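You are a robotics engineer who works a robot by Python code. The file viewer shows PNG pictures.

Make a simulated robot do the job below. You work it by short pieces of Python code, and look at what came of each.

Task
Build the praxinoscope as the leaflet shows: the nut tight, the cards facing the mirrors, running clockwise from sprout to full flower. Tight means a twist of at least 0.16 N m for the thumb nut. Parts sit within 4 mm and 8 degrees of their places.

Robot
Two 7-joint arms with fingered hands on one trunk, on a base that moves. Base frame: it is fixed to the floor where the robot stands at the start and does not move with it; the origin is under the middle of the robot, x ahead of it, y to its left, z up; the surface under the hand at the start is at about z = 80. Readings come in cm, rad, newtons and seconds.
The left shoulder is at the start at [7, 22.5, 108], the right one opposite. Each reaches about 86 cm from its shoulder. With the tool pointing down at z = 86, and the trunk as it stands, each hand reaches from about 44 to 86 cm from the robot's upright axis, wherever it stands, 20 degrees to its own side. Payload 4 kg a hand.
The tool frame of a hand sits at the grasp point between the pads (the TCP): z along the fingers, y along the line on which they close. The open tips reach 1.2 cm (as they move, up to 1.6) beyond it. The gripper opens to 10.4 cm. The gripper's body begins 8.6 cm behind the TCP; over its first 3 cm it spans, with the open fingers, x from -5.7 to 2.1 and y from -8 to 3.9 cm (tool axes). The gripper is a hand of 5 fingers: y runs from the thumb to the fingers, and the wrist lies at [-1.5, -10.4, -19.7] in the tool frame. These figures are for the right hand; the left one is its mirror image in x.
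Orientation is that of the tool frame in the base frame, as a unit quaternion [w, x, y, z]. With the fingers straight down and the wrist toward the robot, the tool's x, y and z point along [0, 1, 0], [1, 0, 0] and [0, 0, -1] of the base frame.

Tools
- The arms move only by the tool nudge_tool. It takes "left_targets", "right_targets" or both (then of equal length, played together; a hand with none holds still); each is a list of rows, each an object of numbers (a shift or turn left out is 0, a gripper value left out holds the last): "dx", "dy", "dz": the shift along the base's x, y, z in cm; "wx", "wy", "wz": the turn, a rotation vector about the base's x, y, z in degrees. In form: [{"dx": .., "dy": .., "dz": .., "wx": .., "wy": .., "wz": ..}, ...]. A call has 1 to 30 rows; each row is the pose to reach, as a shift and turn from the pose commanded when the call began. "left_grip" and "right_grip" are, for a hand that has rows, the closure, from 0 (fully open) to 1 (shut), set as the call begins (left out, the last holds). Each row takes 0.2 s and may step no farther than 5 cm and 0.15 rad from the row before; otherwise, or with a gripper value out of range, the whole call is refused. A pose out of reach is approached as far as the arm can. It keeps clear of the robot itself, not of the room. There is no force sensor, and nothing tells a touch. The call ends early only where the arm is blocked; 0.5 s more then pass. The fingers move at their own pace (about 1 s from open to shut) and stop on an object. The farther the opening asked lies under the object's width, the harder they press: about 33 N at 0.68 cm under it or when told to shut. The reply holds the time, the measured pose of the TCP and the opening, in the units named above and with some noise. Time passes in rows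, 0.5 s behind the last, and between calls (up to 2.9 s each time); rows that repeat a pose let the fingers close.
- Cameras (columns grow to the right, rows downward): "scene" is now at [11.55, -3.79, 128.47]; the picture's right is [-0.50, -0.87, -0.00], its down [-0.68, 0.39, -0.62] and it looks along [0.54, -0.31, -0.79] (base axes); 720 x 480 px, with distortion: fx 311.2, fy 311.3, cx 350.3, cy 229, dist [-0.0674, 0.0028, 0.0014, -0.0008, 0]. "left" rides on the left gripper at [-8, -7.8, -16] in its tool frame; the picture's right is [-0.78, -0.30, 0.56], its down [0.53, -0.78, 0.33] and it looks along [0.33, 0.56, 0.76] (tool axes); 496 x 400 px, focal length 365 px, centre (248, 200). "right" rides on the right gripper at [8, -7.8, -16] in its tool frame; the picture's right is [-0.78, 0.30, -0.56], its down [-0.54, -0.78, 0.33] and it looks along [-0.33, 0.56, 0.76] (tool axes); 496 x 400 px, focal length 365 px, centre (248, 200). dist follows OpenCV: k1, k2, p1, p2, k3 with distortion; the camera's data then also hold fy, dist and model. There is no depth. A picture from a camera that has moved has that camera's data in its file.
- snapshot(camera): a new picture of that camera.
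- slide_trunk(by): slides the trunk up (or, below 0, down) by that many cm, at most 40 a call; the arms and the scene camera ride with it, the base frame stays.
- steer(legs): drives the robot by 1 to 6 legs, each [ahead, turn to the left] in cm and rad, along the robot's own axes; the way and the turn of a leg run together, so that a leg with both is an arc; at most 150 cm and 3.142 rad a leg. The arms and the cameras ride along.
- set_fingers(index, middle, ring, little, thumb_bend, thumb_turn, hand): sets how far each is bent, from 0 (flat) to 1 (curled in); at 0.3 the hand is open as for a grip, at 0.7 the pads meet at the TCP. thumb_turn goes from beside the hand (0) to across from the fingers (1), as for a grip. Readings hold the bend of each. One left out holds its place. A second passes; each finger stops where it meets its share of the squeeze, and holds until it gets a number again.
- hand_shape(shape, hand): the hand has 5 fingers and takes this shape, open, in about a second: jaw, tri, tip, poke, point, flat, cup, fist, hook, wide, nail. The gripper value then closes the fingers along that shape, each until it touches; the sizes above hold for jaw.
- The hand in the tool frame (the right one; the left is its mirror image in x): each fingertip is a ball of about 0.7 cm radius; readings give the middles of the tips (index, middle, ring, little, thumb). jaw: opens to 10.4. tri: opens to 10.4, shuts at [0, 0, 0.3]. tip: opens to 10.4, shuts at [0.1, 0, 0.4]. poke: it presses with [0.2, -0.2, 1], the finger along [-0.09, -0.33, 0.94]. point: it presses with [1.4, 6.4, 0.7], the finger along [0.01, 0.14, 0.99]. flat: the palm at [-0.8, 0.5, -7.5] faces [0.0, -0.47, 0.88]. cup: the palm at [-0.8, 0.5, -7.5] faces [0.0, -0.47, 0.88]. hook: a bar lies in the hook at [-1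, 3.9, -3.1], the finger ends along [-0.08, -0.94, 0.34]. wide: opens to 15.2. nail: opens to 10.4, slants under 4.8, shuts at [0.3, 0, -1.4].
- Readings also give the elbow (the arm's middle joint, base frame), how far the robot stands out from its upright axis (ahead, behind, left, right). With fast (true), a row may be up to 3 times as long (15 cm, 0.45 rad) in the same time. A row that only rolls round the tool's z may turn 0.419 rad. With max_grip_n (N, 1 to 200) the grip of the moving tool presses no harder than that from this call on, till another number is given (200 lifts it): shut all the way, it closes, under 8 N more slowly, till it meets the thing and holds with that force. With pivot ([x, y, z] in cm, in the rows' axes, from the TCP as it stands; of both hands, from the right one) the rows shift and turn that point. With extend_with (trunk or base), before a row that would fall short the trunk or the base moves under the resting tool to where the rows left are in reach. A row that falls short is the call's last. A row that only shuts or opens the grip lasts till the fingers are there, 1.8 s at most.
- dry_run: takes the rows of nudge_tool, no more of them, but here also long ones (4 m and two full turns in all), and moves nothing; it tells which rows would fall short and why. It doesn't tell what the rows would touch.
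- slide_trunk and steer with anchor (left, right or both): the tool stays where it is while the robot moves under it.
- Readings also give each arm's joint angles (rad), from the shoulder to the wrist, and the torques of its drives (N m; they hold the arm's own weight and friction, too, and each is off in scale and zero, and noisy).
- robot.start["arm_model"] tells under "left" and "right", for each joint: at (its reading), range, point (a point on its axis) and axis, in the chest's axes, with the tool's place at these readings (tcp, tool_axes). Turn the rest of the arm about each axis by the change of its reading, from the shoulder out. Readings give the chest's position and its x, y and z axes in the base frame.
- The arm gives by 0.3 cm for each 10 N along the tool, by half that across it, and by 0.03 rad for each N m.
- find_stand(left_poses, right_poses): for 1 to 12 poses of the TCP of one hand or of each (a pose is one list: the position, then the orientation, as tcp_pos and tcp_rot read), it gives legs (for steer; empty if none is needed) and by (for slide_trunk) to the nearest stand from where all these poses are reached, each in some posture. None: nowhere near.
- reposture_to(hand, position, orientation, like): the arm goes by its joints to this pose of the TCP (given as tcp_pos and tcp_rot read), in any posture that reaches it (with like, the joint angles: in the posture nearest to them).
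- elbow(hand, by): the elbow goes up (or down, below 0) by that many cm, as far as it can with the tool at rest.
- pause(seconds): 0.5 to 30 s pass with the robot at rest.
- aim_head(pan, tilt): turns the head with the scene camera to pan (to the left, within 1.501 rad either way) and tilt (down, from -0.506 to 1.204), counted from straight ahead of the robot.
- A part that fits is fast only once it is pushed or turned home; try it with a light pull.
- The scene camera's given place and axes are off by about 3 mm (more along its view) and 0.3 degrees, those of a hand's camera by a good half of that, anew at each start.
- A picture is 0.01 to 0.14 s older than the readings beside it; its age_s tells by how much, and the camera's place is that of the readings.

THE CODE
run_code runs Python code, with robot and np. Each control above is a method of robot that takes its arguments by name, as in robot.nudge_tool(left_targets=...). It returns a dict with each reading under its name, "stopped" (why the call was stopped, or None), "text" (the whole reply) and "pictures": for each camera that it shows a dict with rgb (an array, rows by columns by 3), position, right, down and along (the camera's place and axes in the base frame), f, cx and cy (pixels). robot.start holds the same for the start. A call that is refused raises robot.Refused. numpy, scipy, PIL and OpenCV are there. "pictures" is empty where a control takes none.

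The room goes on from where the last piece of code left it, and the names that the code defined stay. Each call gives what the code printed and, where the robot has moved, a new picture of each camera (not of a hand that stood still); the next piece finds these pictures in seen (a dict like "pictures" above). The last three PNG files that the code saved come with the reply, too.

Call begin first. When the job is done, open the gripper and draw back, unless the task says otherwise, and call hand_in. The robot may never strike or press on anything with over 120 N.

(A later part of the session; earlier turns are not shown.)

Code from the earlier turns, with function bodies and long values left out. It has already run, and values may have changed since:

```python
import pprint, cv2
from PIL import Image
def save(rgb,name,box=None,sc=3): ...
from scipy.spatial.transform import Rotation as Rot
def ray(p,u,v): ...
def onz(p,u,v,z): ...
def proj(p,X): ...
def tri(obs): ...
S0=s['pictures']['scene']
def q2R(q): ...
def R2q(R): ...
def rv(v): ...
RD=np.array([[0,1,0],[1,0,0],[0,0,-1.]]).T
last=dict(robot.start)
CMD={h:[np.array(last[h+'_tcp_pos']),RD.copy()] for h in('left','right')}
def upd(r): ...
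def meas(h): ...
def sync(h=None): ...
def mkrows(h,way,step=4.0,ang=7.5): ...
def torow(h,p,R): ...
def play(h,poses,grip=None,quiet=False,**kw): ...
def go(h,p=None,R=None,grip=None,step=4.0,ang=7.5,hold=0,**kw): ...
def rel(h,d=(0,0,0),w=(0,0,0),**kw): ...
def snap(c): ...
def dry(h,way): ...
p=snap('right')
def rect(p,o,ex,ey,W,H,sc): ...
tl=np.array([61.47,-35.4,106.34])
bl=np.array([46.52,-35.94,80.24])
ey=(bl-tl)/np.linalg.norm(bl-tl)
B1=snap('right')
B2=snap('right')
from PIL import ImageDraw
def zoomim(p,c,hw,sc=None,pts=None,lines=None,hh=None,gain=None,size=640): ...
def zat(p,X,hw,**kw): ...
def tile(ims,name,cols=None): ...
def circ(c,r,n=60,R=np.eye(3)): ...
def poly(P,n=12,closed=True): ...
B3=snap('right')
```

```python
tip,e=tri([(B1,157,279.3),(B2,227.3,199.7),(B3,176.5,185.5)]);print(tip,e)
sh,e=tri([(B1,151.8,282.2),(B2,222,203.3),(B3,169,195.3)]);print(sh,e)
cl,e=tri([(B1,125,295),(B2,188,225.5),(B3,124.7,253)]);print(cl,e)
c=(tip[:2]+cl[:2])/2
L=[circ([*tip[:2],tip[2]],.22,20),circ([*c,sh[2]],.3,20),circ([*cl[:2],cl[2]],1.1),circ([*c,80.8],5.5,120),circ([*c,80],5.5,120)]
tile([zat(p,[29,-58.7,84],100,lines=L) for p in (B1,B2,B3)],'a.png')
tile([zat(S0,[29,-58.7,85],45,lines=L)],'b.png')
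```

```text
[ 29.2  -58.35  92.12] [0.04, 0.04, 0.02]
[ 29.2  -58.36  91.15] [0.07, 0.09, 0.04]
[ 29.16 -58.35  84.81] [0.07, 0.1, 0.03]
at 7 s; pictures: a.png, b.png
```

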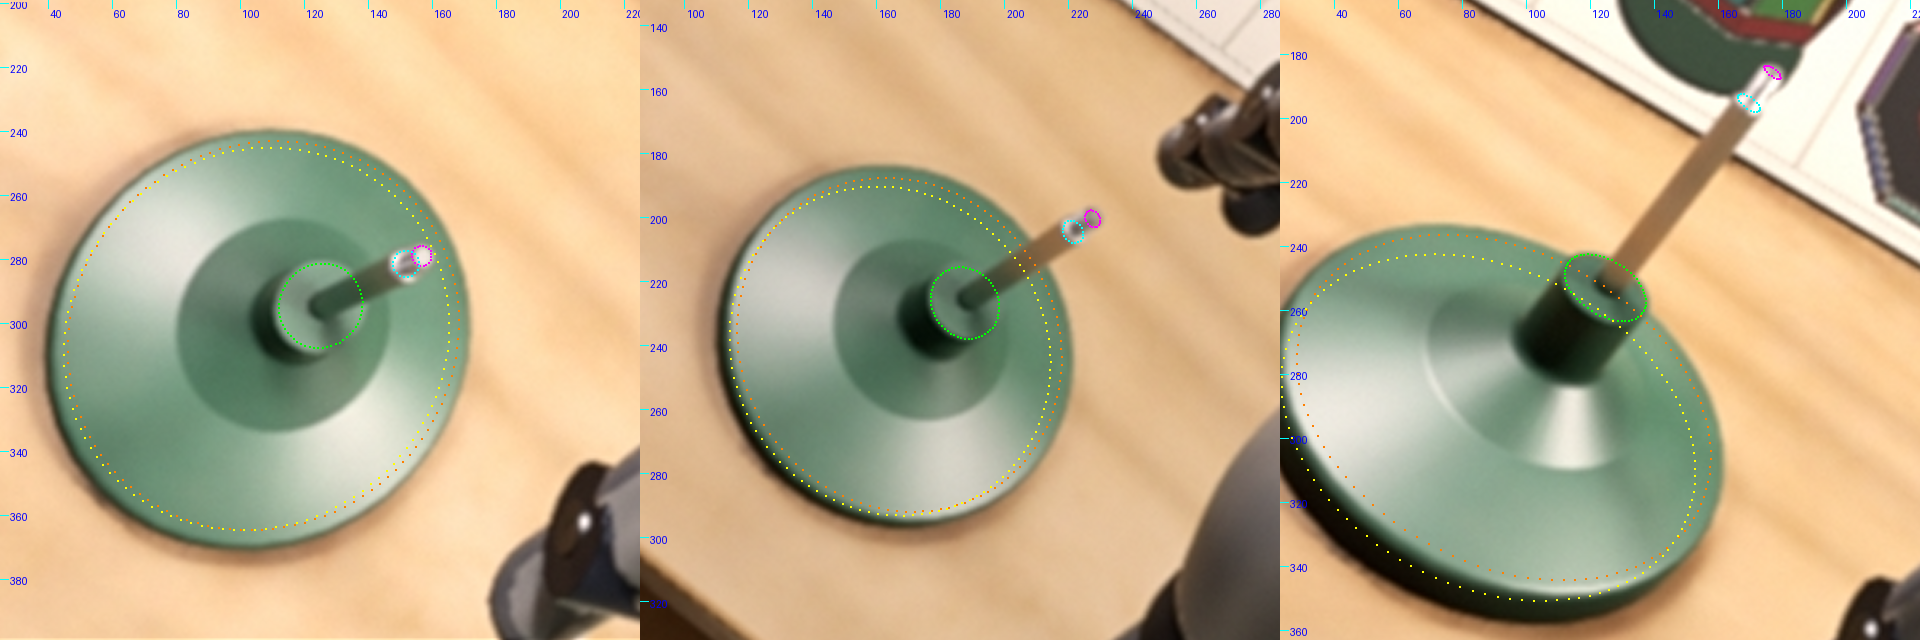

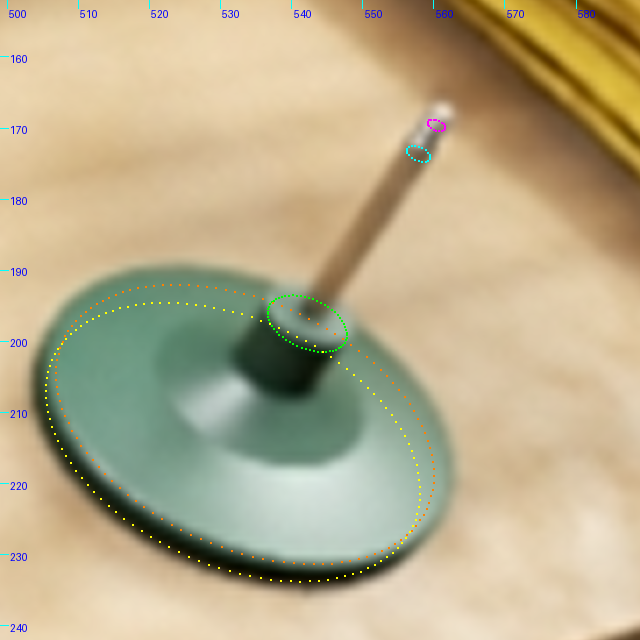

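```python
go('right',[22,-62,104],RD)
print(dry('left',[([44,2,98],RD),([42,14,98],RD),([58,16,96],RD)])['text'])
go('left',[42,0,98],RD)
P1=snap('left'); save(P1['rgb'],'a.png',None,2.5)
go('left',[42,12,96],RD)
P2=snap('left'); save(P2['rgb'],'b.png',None,2.5)
go('left',[57,12,94],RD)
P3=snap('left'); save(P3['rgb'],'c.png',None,2.5)
```

```text
right at [ 22.02 -62.05 104.07] err [ 0.02 -0.05  0.07] [ 0.16 -0.16  0.16] w 10.34 t 8.9
every row is in reach
left fingertips at the last pose, as now bent (base frame): [[63.7, 15.5, 95.7], [63.8, 17.2, 95.6], [63.9, 18.9, 96.0], [63.6, 20.4, 97.9], [52.0, 16.1, 95.8]]
left at [41.73 -0.18 97.93] err [-0.27 -0.18 -0.07] [-0.08 -0.08  0.16] w 10.38 t 10.6
left at [42.05 11.77 95.92] err [ 0.05 -0.23 -0.08] [0.   0.   0.08] w 10.38 t 11.9
left at [56.97 12.18 94.17] err [-0.03  0.18  0.17] [0.24 0.24 0.  ] w 10.38 t 13.2
at 13 s; pictures: scene, right, left, a.png, b.png, c.png
```

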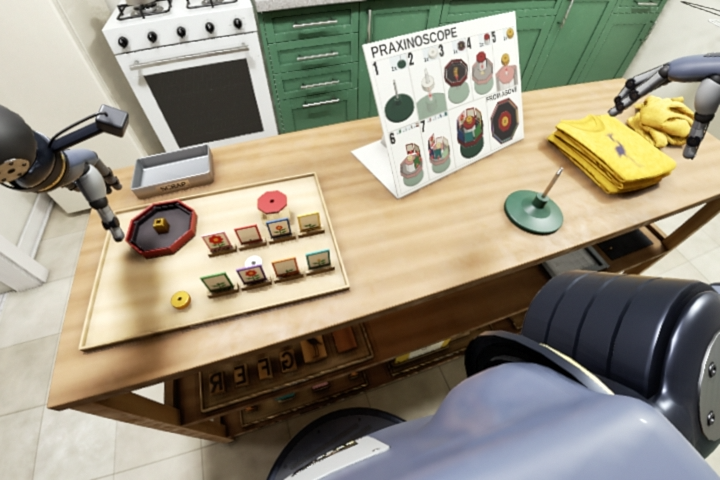

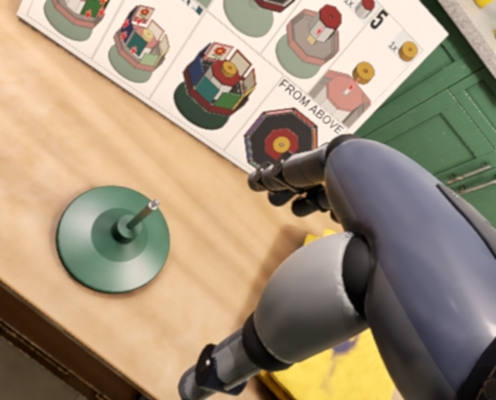

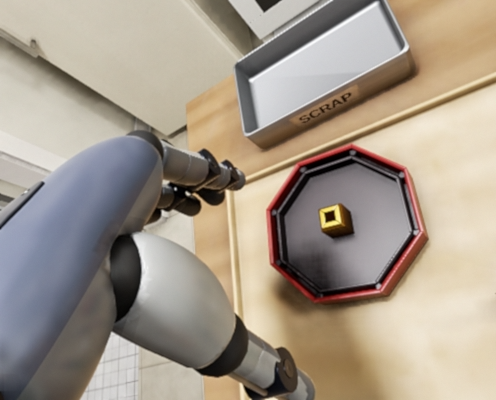

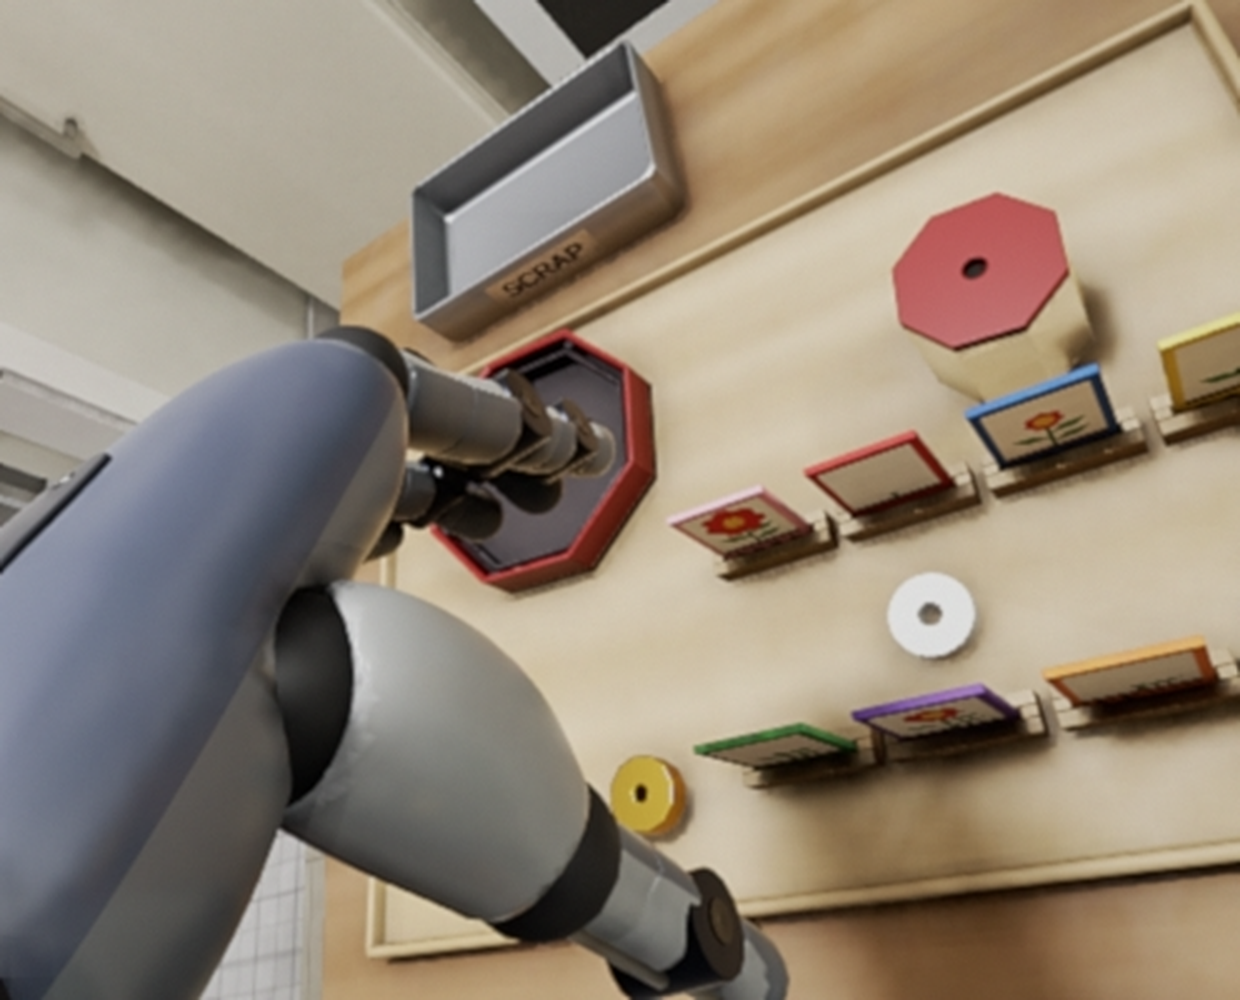

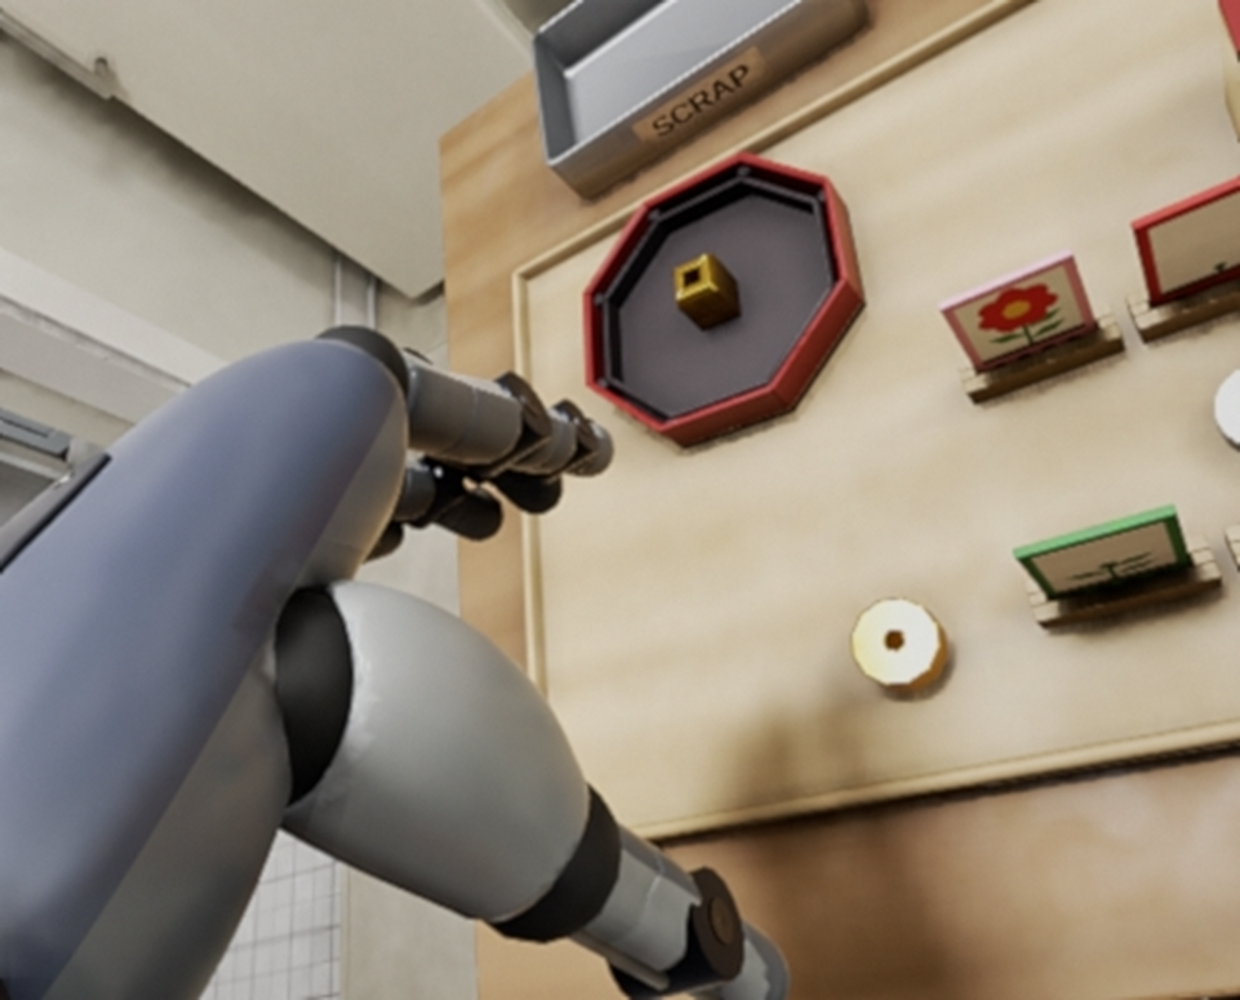

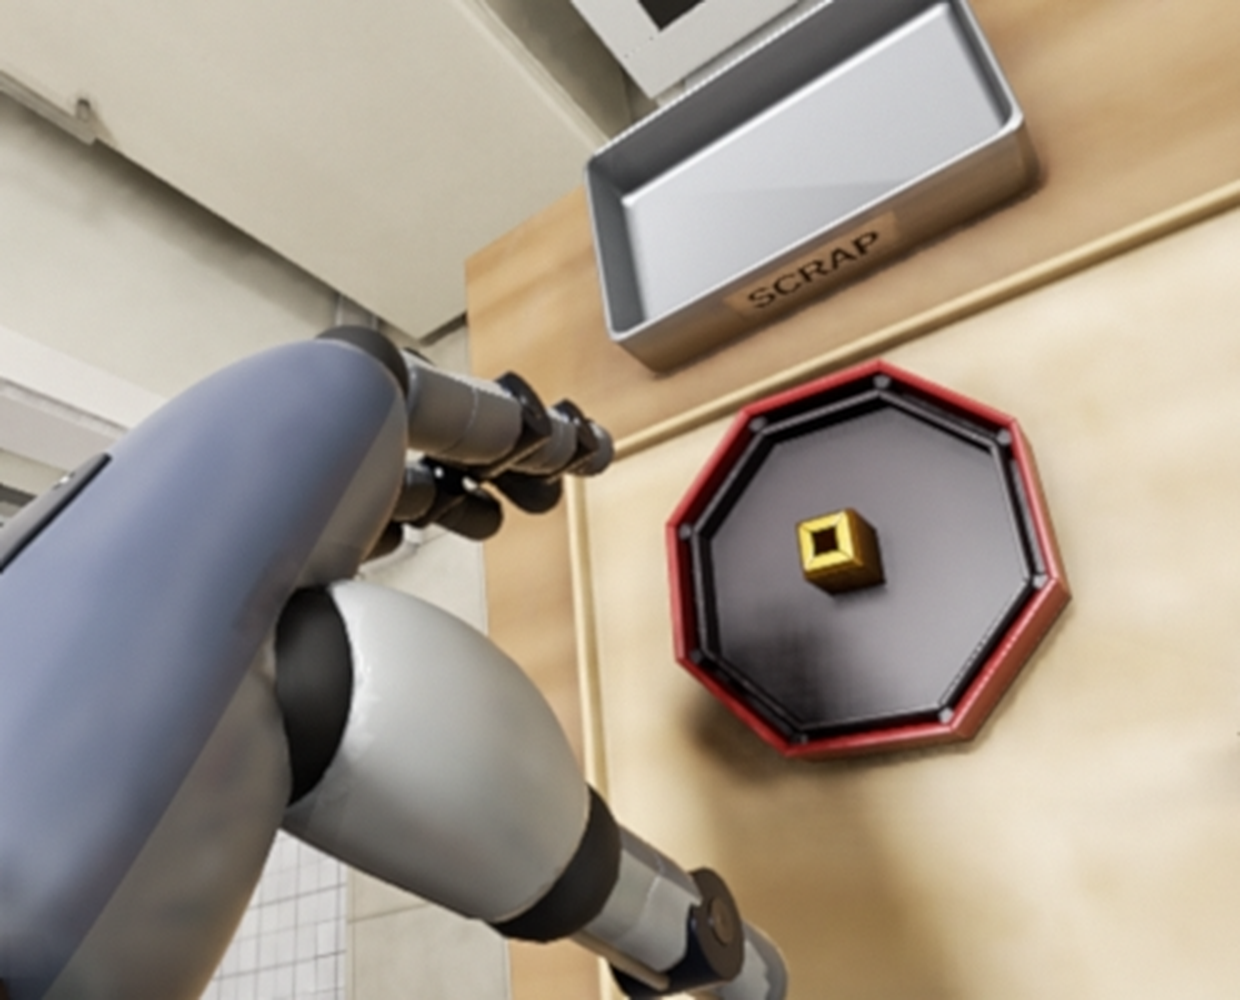

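```python
go('left',[64,13,89.5],RD)
P4=snap('left')
go('left',[56,15,90],rv([0,-25,0])@RD)
P5=snap('left')
tile([zat(p,[62.8,9.8,82],h,gain=0.6,size=900) for p,h in ((P4,120),(P5,120))],'a.png')
tile([zat(p,[62.8,9.8,82],h,gain=0.6,size=900) for p,h in ((P2,70),(P3,90))],'b.png')
```

```text
left at [63.9  13.16 89.43] err [-0.1   0.16 -0.07] [0.08 0.08 0.  ] w 10.38 t 14.3
left at [55.95 15.24 89.89] err [-0.05  0.24 -0.11] [-0.18  0.01  0.04] w 10.38 t 15.6
at 16 s; pictures: scene, left, a.png, b.png
```

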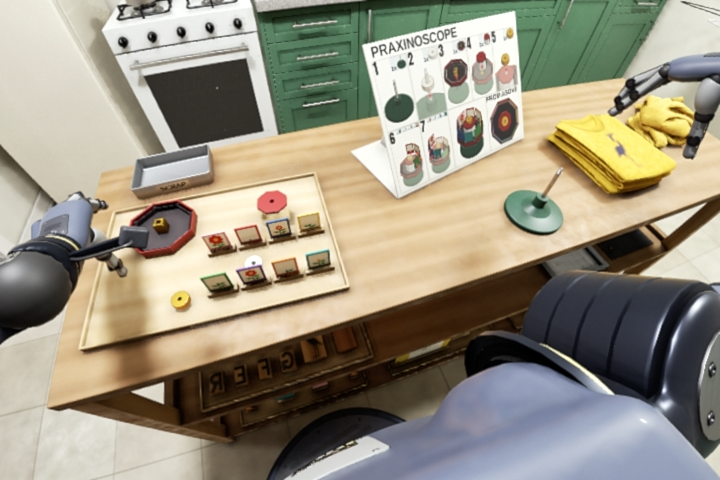

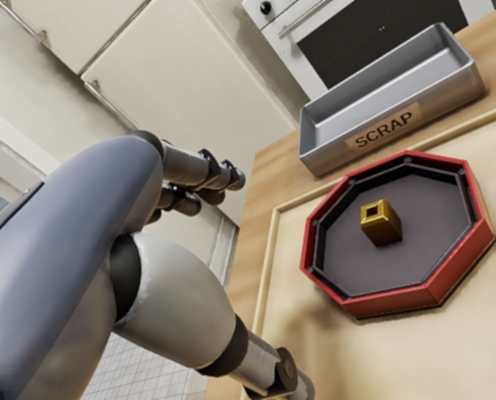

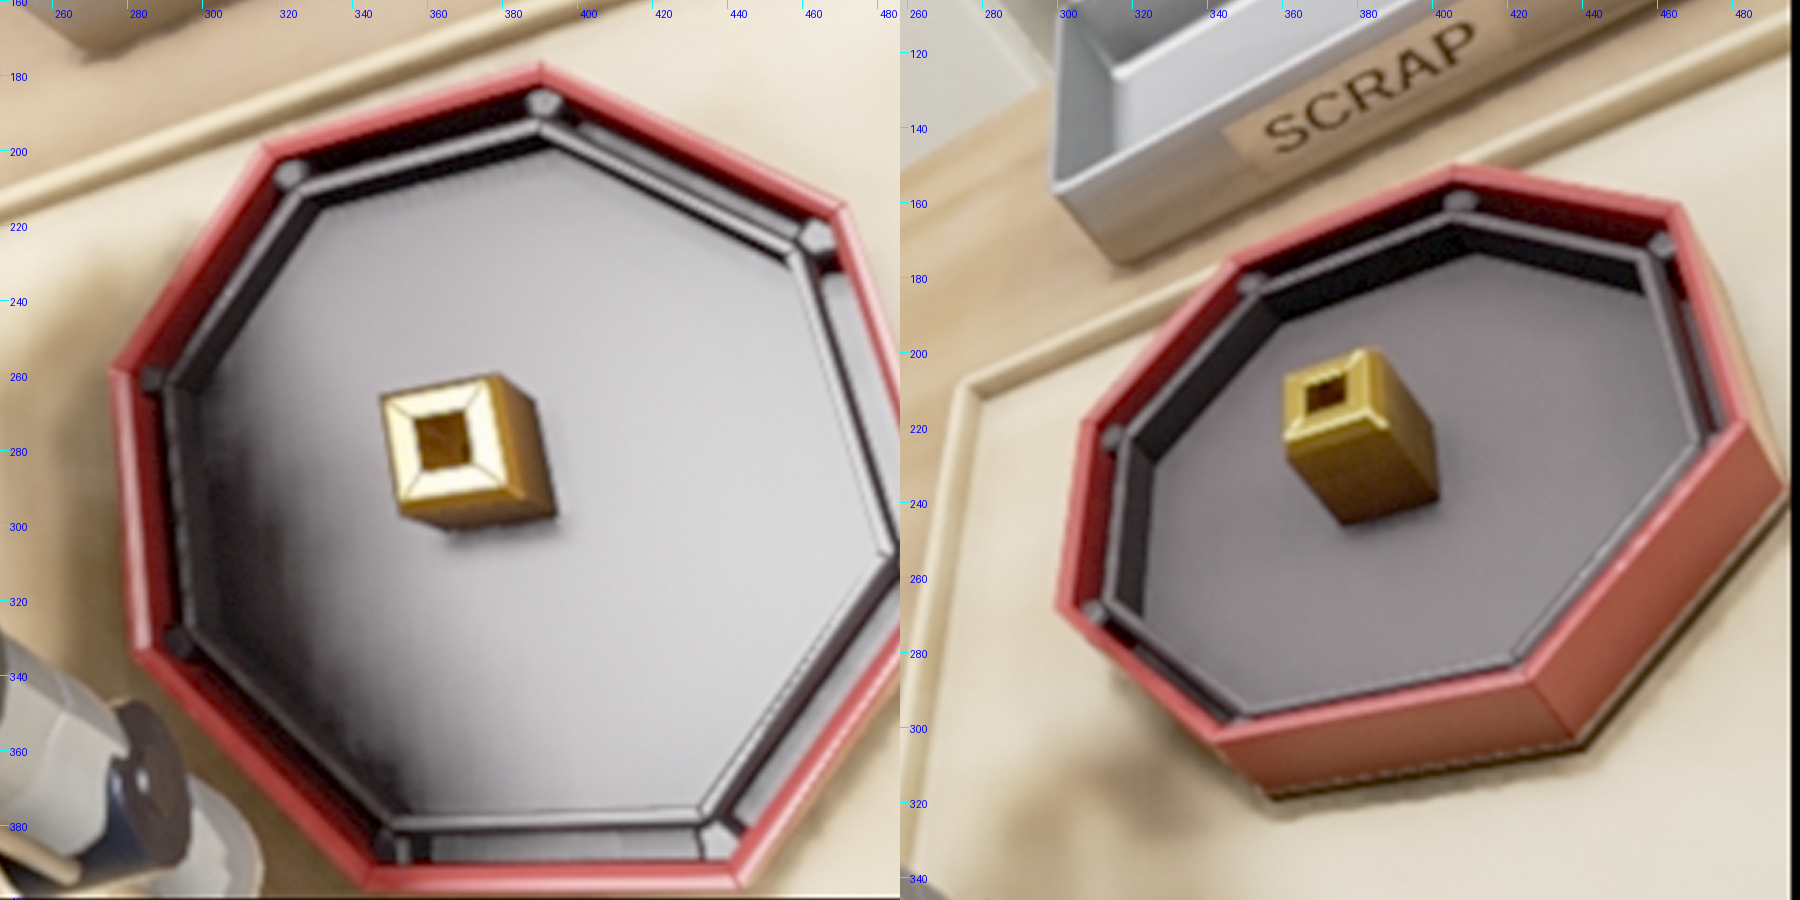

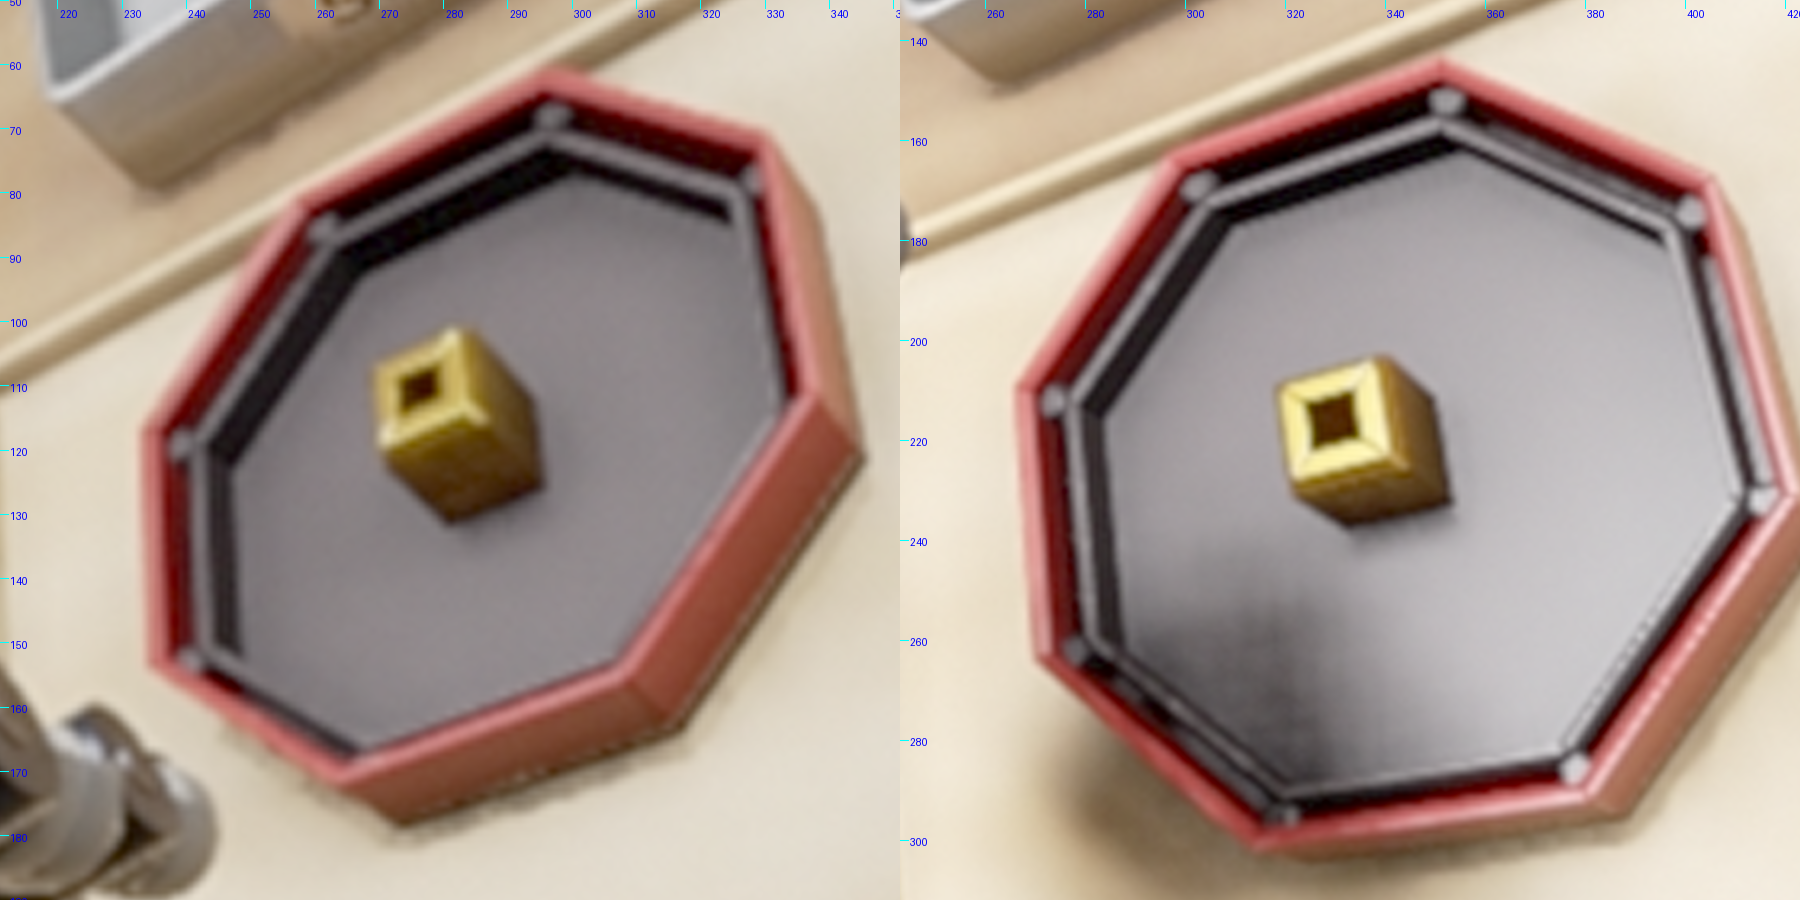

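```python
_zoomim=zoomim
def zoomim(p,c,hw,sc=None,hh=None,size=640,**kw):
    im=_zoomim(p,c,hw,sc=sc,hh=hh,size=size,**kw); hh=hh or hw
    im.meta=(p,c[0]-hw,c[1]-hh,sc or size/(2*hw)); return im
TL={}
_tile=tile
def tile(ims,name,cols=None):
    _tile(ims,name,cols); TL[name[0]]=([getattr(i,'meta',None) for i in ims],cols or len(ims),max(i.width for i in ims),max(i.height for i in ims))
def T(n,x,y):
    m,cols,w,h=TL[n]; k=int(y//h)*cols+int(x//w); p,x0,y0,sc=m[k]
    return (p,x0+(x%w)/sc,y0+(y%h)/sc)
tile([zat(p,[62.8,9.8,82],h,gain=0.6,size=900) for p,h in ((P4,120),(P5,120))],'a.png')
tile([zat(p,[62.8,9.8,82],h,gain=0.6,size=900) for p,h in ((P2,70),(P3,90))],'b.png')
def t4(*q): return tri([T(n,*xy) for n,xy in zip('aabb',q) if xy])
F={}
F['hub']=t4((443,441),(1326,394),(419,388),(1334,423))
F['c1']=t4((541,63),(1454,165),(548,66),(1442,60))
F['c2']=t4((846,205),(1678,205),(768,133),(1715,177))
F['c3']=t4(None,(1746,422),(820,394),(1798,495))
F['c4']=t4((741,889),(1531,680),(630,682),(1593,802))
F['c5']=t4((364,888),(1213,743),(338,788),(1255,850))
F['c6']=t4((133,655),(1056,606),(148,664),(1037,659))
F['c7']=t4((109,368),(1084,421),(141,428),(1015,386))
F['c8']=t4((265,146),(1229,259),(300,203),(1170,158))
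F['post1']=t4((544,102),(1461,201),(552,116),(1447,101))
F['post2']=t4((817,238),(1662,246),None,(1691,213))
F['in1']=t4((540,127),(1456,219),(548,136),(1442,124))
F['floor1']=t4((552,150),(1477,253),(578,172),(1461,150))
F['hubfoot']=t4((558,516),(1439,497),(545,487),(1453,503))
F['hubfoot2']=t4((450,530),(1345,525),(450,522),(1350,528))
F['bot4']=t4(None,(1576,740),(682,727),(1628,816))
F['bot5']=t4(None,(1270,795),(398,825),None)
F['hole1']=t4((414,416),(1305,384),(399,380),(1306,404))
F['hole2']=t4((466,410),(1345,376),(435,368),(1353,394))
F['hole3']=t4((472,467),(1347,401),(440,395),(1360,442))
F['hole4']=t4((421,471),(1306,410),(402,407),(1312,451))
C=np.mean([F['c%d'%i][0] for i in range(1,9)],0);print(C)
for k,(X,e) in F.items(): d=X-C; print(k,X,e,'r',round(np.hypot(*d[:2]),2),'ang',round(np.degrees(np.arctan2(d[1],d[0])),1))
import os; os.remove('a.png'); os.remove('b.png')
```

```text
[62.46  9.41 83.09]
hub [62.41  9.42 83.98] [0.04, 0.09, 0.12, 0.01] r 0.06 ang 175.2
c1 [67.64  5.02 83.04] [0.07, 0.1, 0.18, 0.03] r 6.79 ang -40.3
c2 [63.    2.69 83.1 ] [0.04, 0.11, 0.14, 0.03] r 6.74 ang -85.4
c3 [58.19  4.27 82.91] [0.09, 0.1, 0.03] r 6.68 ang -129.7
c4 [55.63  8.86 83.14] [0.04, 0.06, 0.09, 0.01] r 6.85 ang -175.3
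c5 [57.28 13.84 83.08] [0.05, 0.06, 0.08, 0.01] r 6.81 ang 139.5
c6 [61.84 16.07 83.29] [0.07, 0.08, 0.08, 0.04] r 6.69 ang 95.3
c7 [66.86 14.55 83.14] [0.11, 0.13, 0.13, 0.04] r 6.76 ang 49.5
c8 [69.25 10.01 82.97] [0.05, 0.06, 0.1, 0.05] r 6.81 ang 5.0
post1 [67.26  5.37 82.45] [0.05, 0.09, 0.11, 0.02] r 6.28 ang -40.1
post2 [63.    3.25 82.36] [0.05, 0.03, 0.06] r 6.19 ang -85.0
in1 [66.94  5.64 82.4 ] [0.08, 0.11, 0.15, 0.04] r 5.86 ang -40.1
floor1 [66.93  5.66 81.32] [0.12, 0.1, 0.17, 0.05] r 5.84 ang -40.0
hubfoot [61.21  8.81 81.51] [0.06, 0.09, 0.1, 0.03] r 1.39 ang -154.1
hubfoot2 [61.76 10.53 81.54] [0.03, 0.14, 0.15, 0.02] r 1.32 ang 122.3
bot4 [55.69  8.83 81.3 ] [0.1, 0.11, 0.02] r 6.8 ang -175.0
bot5 [75.48 21.56 56.94] [0.09, 0.09] r 17.81 ang 43.0
hole1 [62.99  9.68 83.89] [0.02, 0.05, 0.09, 0.02] r 0.59 ang 26.3
hole2 [62.73  8.98 83.82] [0.04, 0.07, 0.08, 0.01] r 0.51 ang -58.6
hole3 [61.81  9.15 84.13] [0.06, 0.11, 0.14, 0.02] r 0.7 ang -158.2
hole4 [62.09  9.85 84.19] [0.08, 0.1, 0.18, 0.05] r 0.58 ang 130.7
at 16 s; pictures: none, as the robot has not moved
```

```python
go('left',[50,10,99],RD)
go('left',[46,-4,93],RD)
P6=snap('left')
A=[]
for i in range(8):
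    p=snap('left'); A.append(np.r_[p['position'],np.array(p['along'])*100,last['left_tcp_pos'],last['robot x, y, heading'],last['clock']])
print(np.array(A))
go('left',[33,-3,93],rv([0,-20,0])@RD)
P7=snap('left')
go('left',[34,10,92],rv([0,-20,0])@RD)
P8=snap('left')
for n,p in zip('abc',(P6,P7,P8)): tile([zoomim(p,(350,200),146,hh=200,sc=3.2)],n+'.png')
```

```text
left at [49.96 10.07 98.83] err [-0.04  0.07 -0.17] [ 0.16  0.   -0.32] w 10.38 t 17.0
left at [46.05 -3.93 92.82] err [ 0.05  0.07 -0.18] [ 0.16 -0.16 -0.16] w 10.38 t 18.3
[[ 38.15 -11.9  109.09  55.93  33.35 -75.89  46.05  -3.93  92.82   0.02  -0.16  -0.    18.3 ]
 [ 38.15 -11.9  109.09  55.93  33.35 -75.89  46.05  -3.93  92.82   0.02  -0.16  -0.    18.3 ]
 [ 38.15 -11.9  109.09  55.93  33.35 -75.89  46.05  -3.93  92.82   0.02  -0.16  -0.    18.3 ]
 [ 38.15 -11.9  109.09  55.93  33.35 -75.89  46.05  -3.93  92.82   0.02  -0.16  -0.    18.3 ]
 [ 38.15 -11.9  109.09  55.93  33.35 -75.89  46.05  -3.93  92.82   0.02  -0.16  -0.    18.3 ]
 [ 38.15 -11.9  109.09  55.93  33.35 -75.89  46.05  -3.93  92.82   0.02  -0.16  -0.    18.3 ]
 [ 38.15 -11.9  109.09  55.93  33.35 -75.89  46.05  -3.93  92.82   0.02  -0.16  -0.    18.3 ]
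 [ 38.15 -11.9  109.09  55.93  33.35 -75.89  46.05  -3.93  92.82   0.02  -0.16  -0.    18.3 ]]
left at [34.2  -3.01 92.94] err [ 1.2  -0.01 -0.06] [-0.16  1.61 -0.03] w 10.39 t 19.7
left at [34.42  0.3  92.87] err [ 0.42 -9.7   0.87] [ 0.28  2.02 -0.2 ] w 10.39 t 20.7
at 21 s; pictures: scene, left, a.png, b.png, c.png
```

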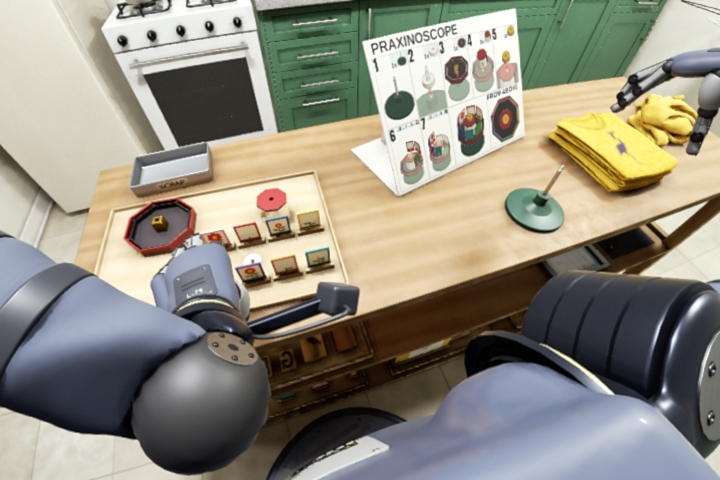

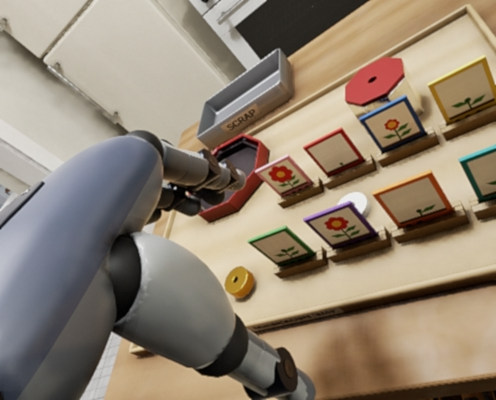

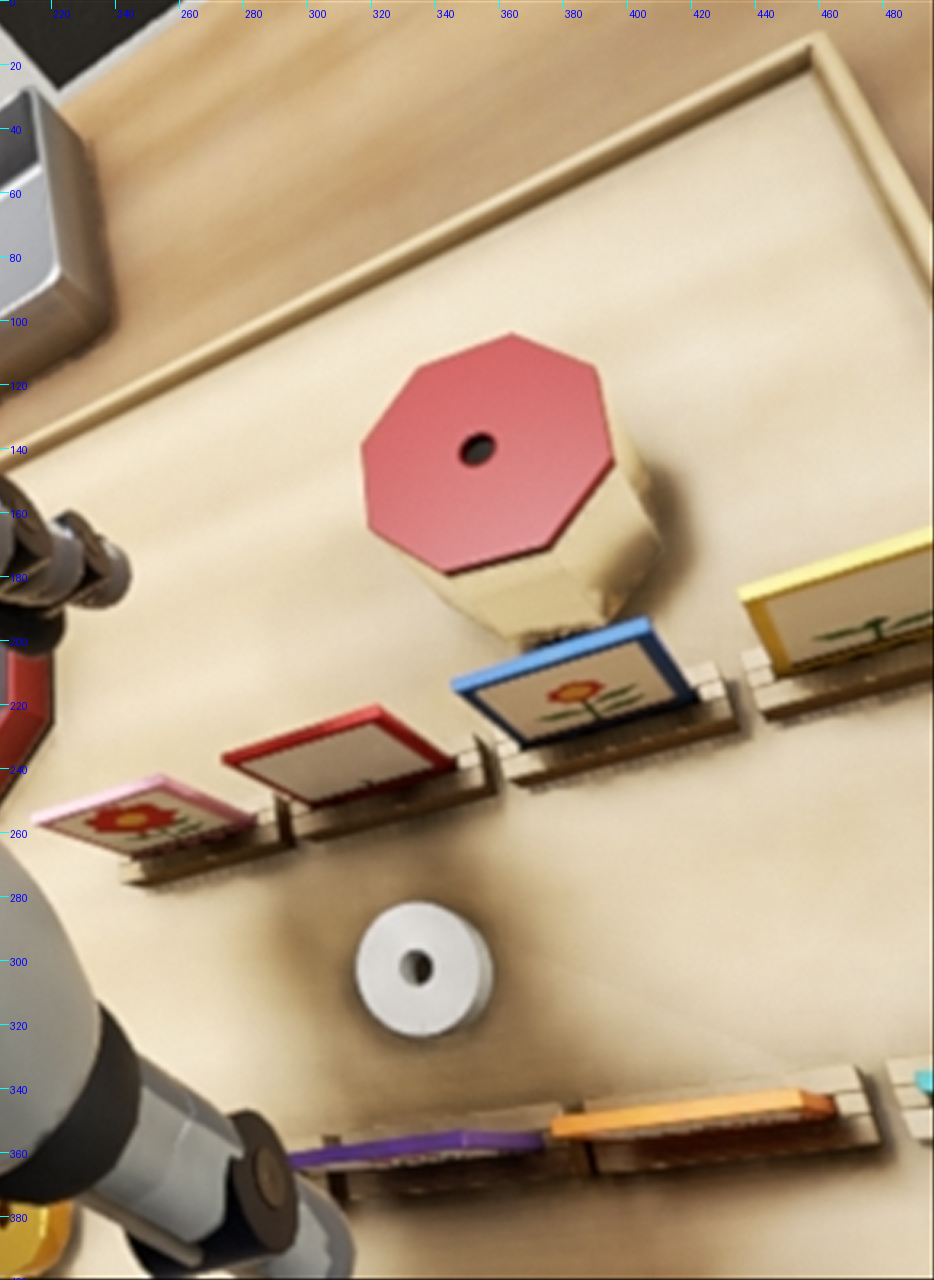

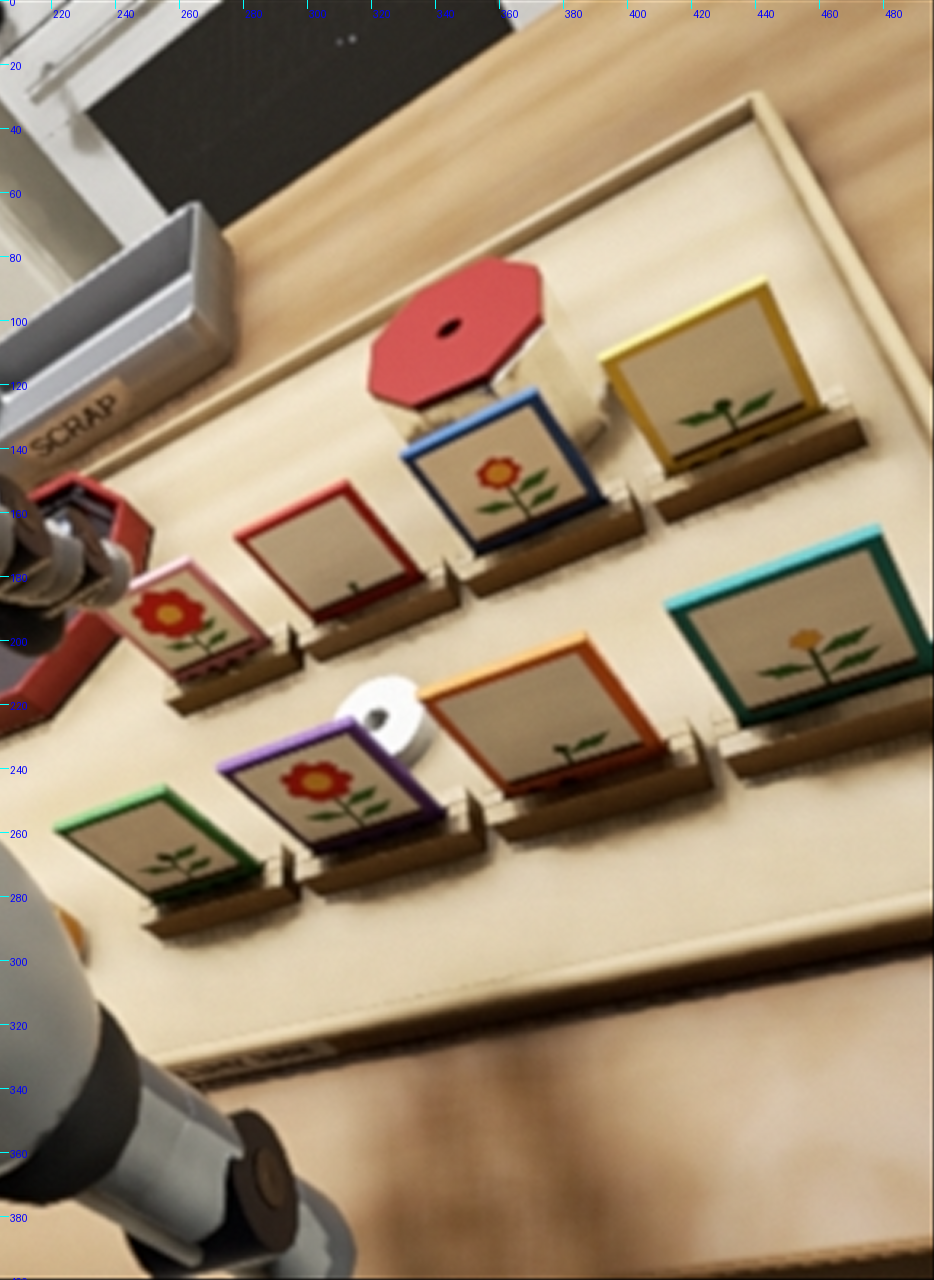

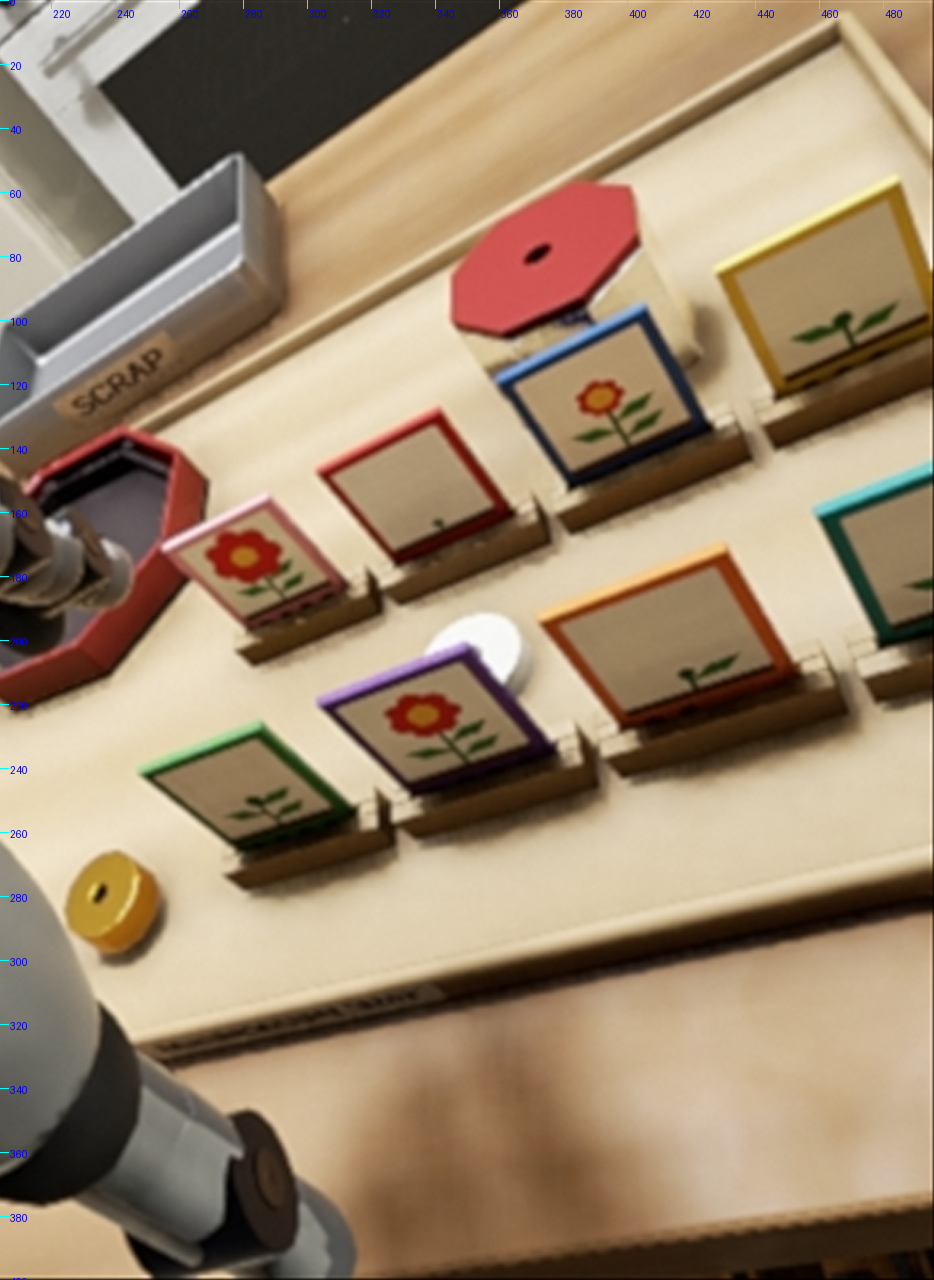

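```python
def play(h,poses,grip=None,quiet=False,**kw):
    r=None
    for i in range(0,len(poses),30):
        ch=poses[i:i+30]
        a={h+'_targets':[torow(h,p,R) for p,R in ch]}
        if grip is not None and i==0: a[h+'_grip']=grip
        r=upd(robot.nudge_tool(**a,**kw))
        CMD[h]=[np.array(ch[-1][0],float),ch[-1][1].copy()]
        pm,Rm=meas(h)
        e=pm-CMD[h][0];ea=np.degrees(Rot.from_matrix(Rm@CMD[h][1].T).as_rotvec())
        extra=[l for l in r['text'].split('\n') if not l.startswith(('clock','left_','right_','trunk tr','robot x','stands','chest','head','left joints allow','right joints allow'))]
        if extra: print('NOTE',extra)
        if r['stopped'] or np.linalg.norm(e)>1.0 or np.linalg.norm(ea)>4:
            print('STOPPED/SHORT',r['stopped'],pm,e,ea); sync(h); raise RuntimeError('short')
    if not quiet: print(h,'at',pm,'err',e,ea,'w',last[h+'_grip_width'],'t',last['clock'])
    return r
sync('left')
r=rel('left',(0,0,0)); print({k:v for k,v in r.items() if k not in('text','pictures')})
r=go('left',[45,5,102],RD)
AM=robot.start['arm_model']
def fk(h,q,full=False):
    m=AM[h];R=np.eye(3);t=np.zeros(3);P=[];A=[]
    for i in range(7):
        a=np.array(m['axis'][i]);a=a/np.linalg.norm(a);pt=np.array(m['point'][i])
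        P.append(R@pt+t);A.append(R@a)
        Ri=Rot.from_rotvec(a*(q[i]-m['at'][i])).as_matrix()
        t=t+R@(pt-Ri@pt);R=R@Ri
    p=R@np.array(m['tcp'])+t;Rt=R@np.array(m['tool_axes']).T
    return (p,Rt,np.array(P),np.array(A)) if full else (p,Rt)
def chest(): return np.array(last['chest position']),np.array(last['chest axes']).T
for h in('left','right'):
    p,R=fk(h,last[h+'_joint angles']);c,Rc=chest();print(c+Rc@p,meas(h)[0],np.degrees(Rot.from_matrix(Rc@R@meas(h)[1].T).as_rotvec()))
A=[]
for i in range(6):
    upd(robot.pause(seconds=0.5)); A.append(np.r_[last['left_tcp_pos'],last['left_tcp_rot'],last['robot x, y, heading'],last['chest position']]); print(A[-1].tolist(),last['left_joint angles'],last['left_joint torques'])
```

```text
left at [34.37  0.23 92.79] err [-0.05 -0.07 -0.08] [ 0.07 -0.09  0.09] w 10.39 t 21.0
{'stopped': None, 'clock': 21.0, 'left_tcp_pos': [34.37, 0.23, 92.79], 'left_tcp_rot': [0.109, 0.699, 0.697, 0.113], 'left_grip_width': 10.39, 'left_shape': 'jaw', 'left_bend': [0.3, 0.3, 0.3, 0.3, 0.3, 0.97], 'left_fingertips': [[-0.63, 5.78, 0.3], [1.13, 5.83, 0.34], [2.79, 6.0, 0.02], [4.3, 5.79, -1.89], [-0.07, -5.84, 0.21]], 'left_joint angles': [2.087, 0.056, -1.794, 2.512, -2.03, 1.787, -0.691], 'left_joint torques': [9.11, 2.97, 4.27, -1.0, -0.7, 0.82, 0.11], 'left_elbow': [36.18, 22.38, 123.48], 'right_tcp_pos': [22.07, -62.2, 104.12], 'right_tcp_rot': [0.001, 0.706, 0.708, 0.002], 'right_grip_width': 10.34, 'right_shape': 'jaw', 'right_bend': [0.3, 0.3, 0.3, 0.3, 0.3, 0.97], 'right_fingertips': [[0.59, 5.8, 0.32], [-1.04, 5.95, 0.42], [-2.88, 5.88, -0.02], [-4.32, 5.63, -1.88], [0.0, -5.89, 0.27]], 'right_joint angles': [2.269, 2.054, -1.274, 1.735, 1.606, -1.909, -0.318], 'right_joint torques': [-1.33, -10.1, 5.29, 0.52, 0.27, 0.88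, -0.09], 'right_elbow': [-4.02, -52.62, 98.89], "left joints allow a turn about the tool's z of": [0.0, -4.363], 'trunk travel left (down, up)': [-57.0, 37.0], 'robot x, y, heading': [0.02, -0.16, -0.003], 'stands out': [44.1, 27.0, 30.8, 68.4], 'chest position': [-0.09, -0.05, 107.42], 'chest axes': [[1.0, 0.0, -0.0002], [0.0, 1.0, 0.0006], [0.0002, -0.0006, 1.0]], 'head pan, tilt': [-0.524, 0.904]}
left at [ 45.04   4.91 101.89] err [ 0.04 -0.09 -0.11] [ 0.   -0.    0.32] w 10.39 t 22.4
[ 44.93   4.93 101.84] [ 45.04   4.91 101.89] [-0.09  0.05  0.02]
[ 21.83 -62.14 104.03] [ 22.03 -62.22 104.12] [-0.01 -0.04 -0.13]
[45.11, 4.91, 101.97, 0.001, 0.705, 0.709, 0.001, 0.02, -0.16, -0.003, -0.11, -0.03, 107.42] [2.133, 0.525, -1.663, 2.115, -1.703, 1.497, -1.539] [11.72, 0.45, 6.27, -2.57, -0.8, 0.12, 0.1]
[45.12, 4.92, 101.97, 0.001, 0.705, 0.709, 0.001, 0.02, -0.16, -0.003, -0.1, -0.02, 107.42] [2.133, 0.525, -1.663, 2.115, -1.703, 1.497, -1.539] [11.23, 1.08, 6.35, -2.74, -0.82, 0.04, 0.12]
[45.12, 4.93, 101.96, 0.001, 0.705, 0.709, 0.001, 0.02, -0.16, -0.003, -0.1, -0.01, 107.42] [2.133, 0.525, -1.663, 2.115, -1.703, 1.497, -1.539] [11.61, 0.72, 6.34, -2.21, -0.88, 0.08, 0.09]
[45.12, 4.93, 101.96, 0.001, 0.705, 0.709, 0.001, 0.02, -0.16, -0.003, -0.1, -0.01, 107.42] [2.133, 0.525, -1.663, 2.115, -1.703, 1.497, -1.539] [11.79, 1.24, 6.44, -2.38, -0.88, 0.06, 0.13]
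[45.12, 4.93, 101.96, 0.001, 0.705, 0.709, 0.001, 0.02, -0.16, -0.003, -0.1, -0.01, 107.42] [2.133, 0.525, -1.663, 2.115, -1.703, 1.497, -1.539] [11.56, 1.09, 6.17, -2.47, -0.85, 0.05, 0.09]
[45.12, 4.93, 101.96, 0.001, 0.705, 0.709, 0.001, 0.02, -0.16, -0.003, -0.1, -0.01, 107.42] [2.133, 0.525, -1.663, 2.115, -1.703, 1.497, -1.539] [11.34, 1.3, 6.24, -2.72, -0.9, 0.02, 0.09]
at 25 s; pictures: scene, left
```

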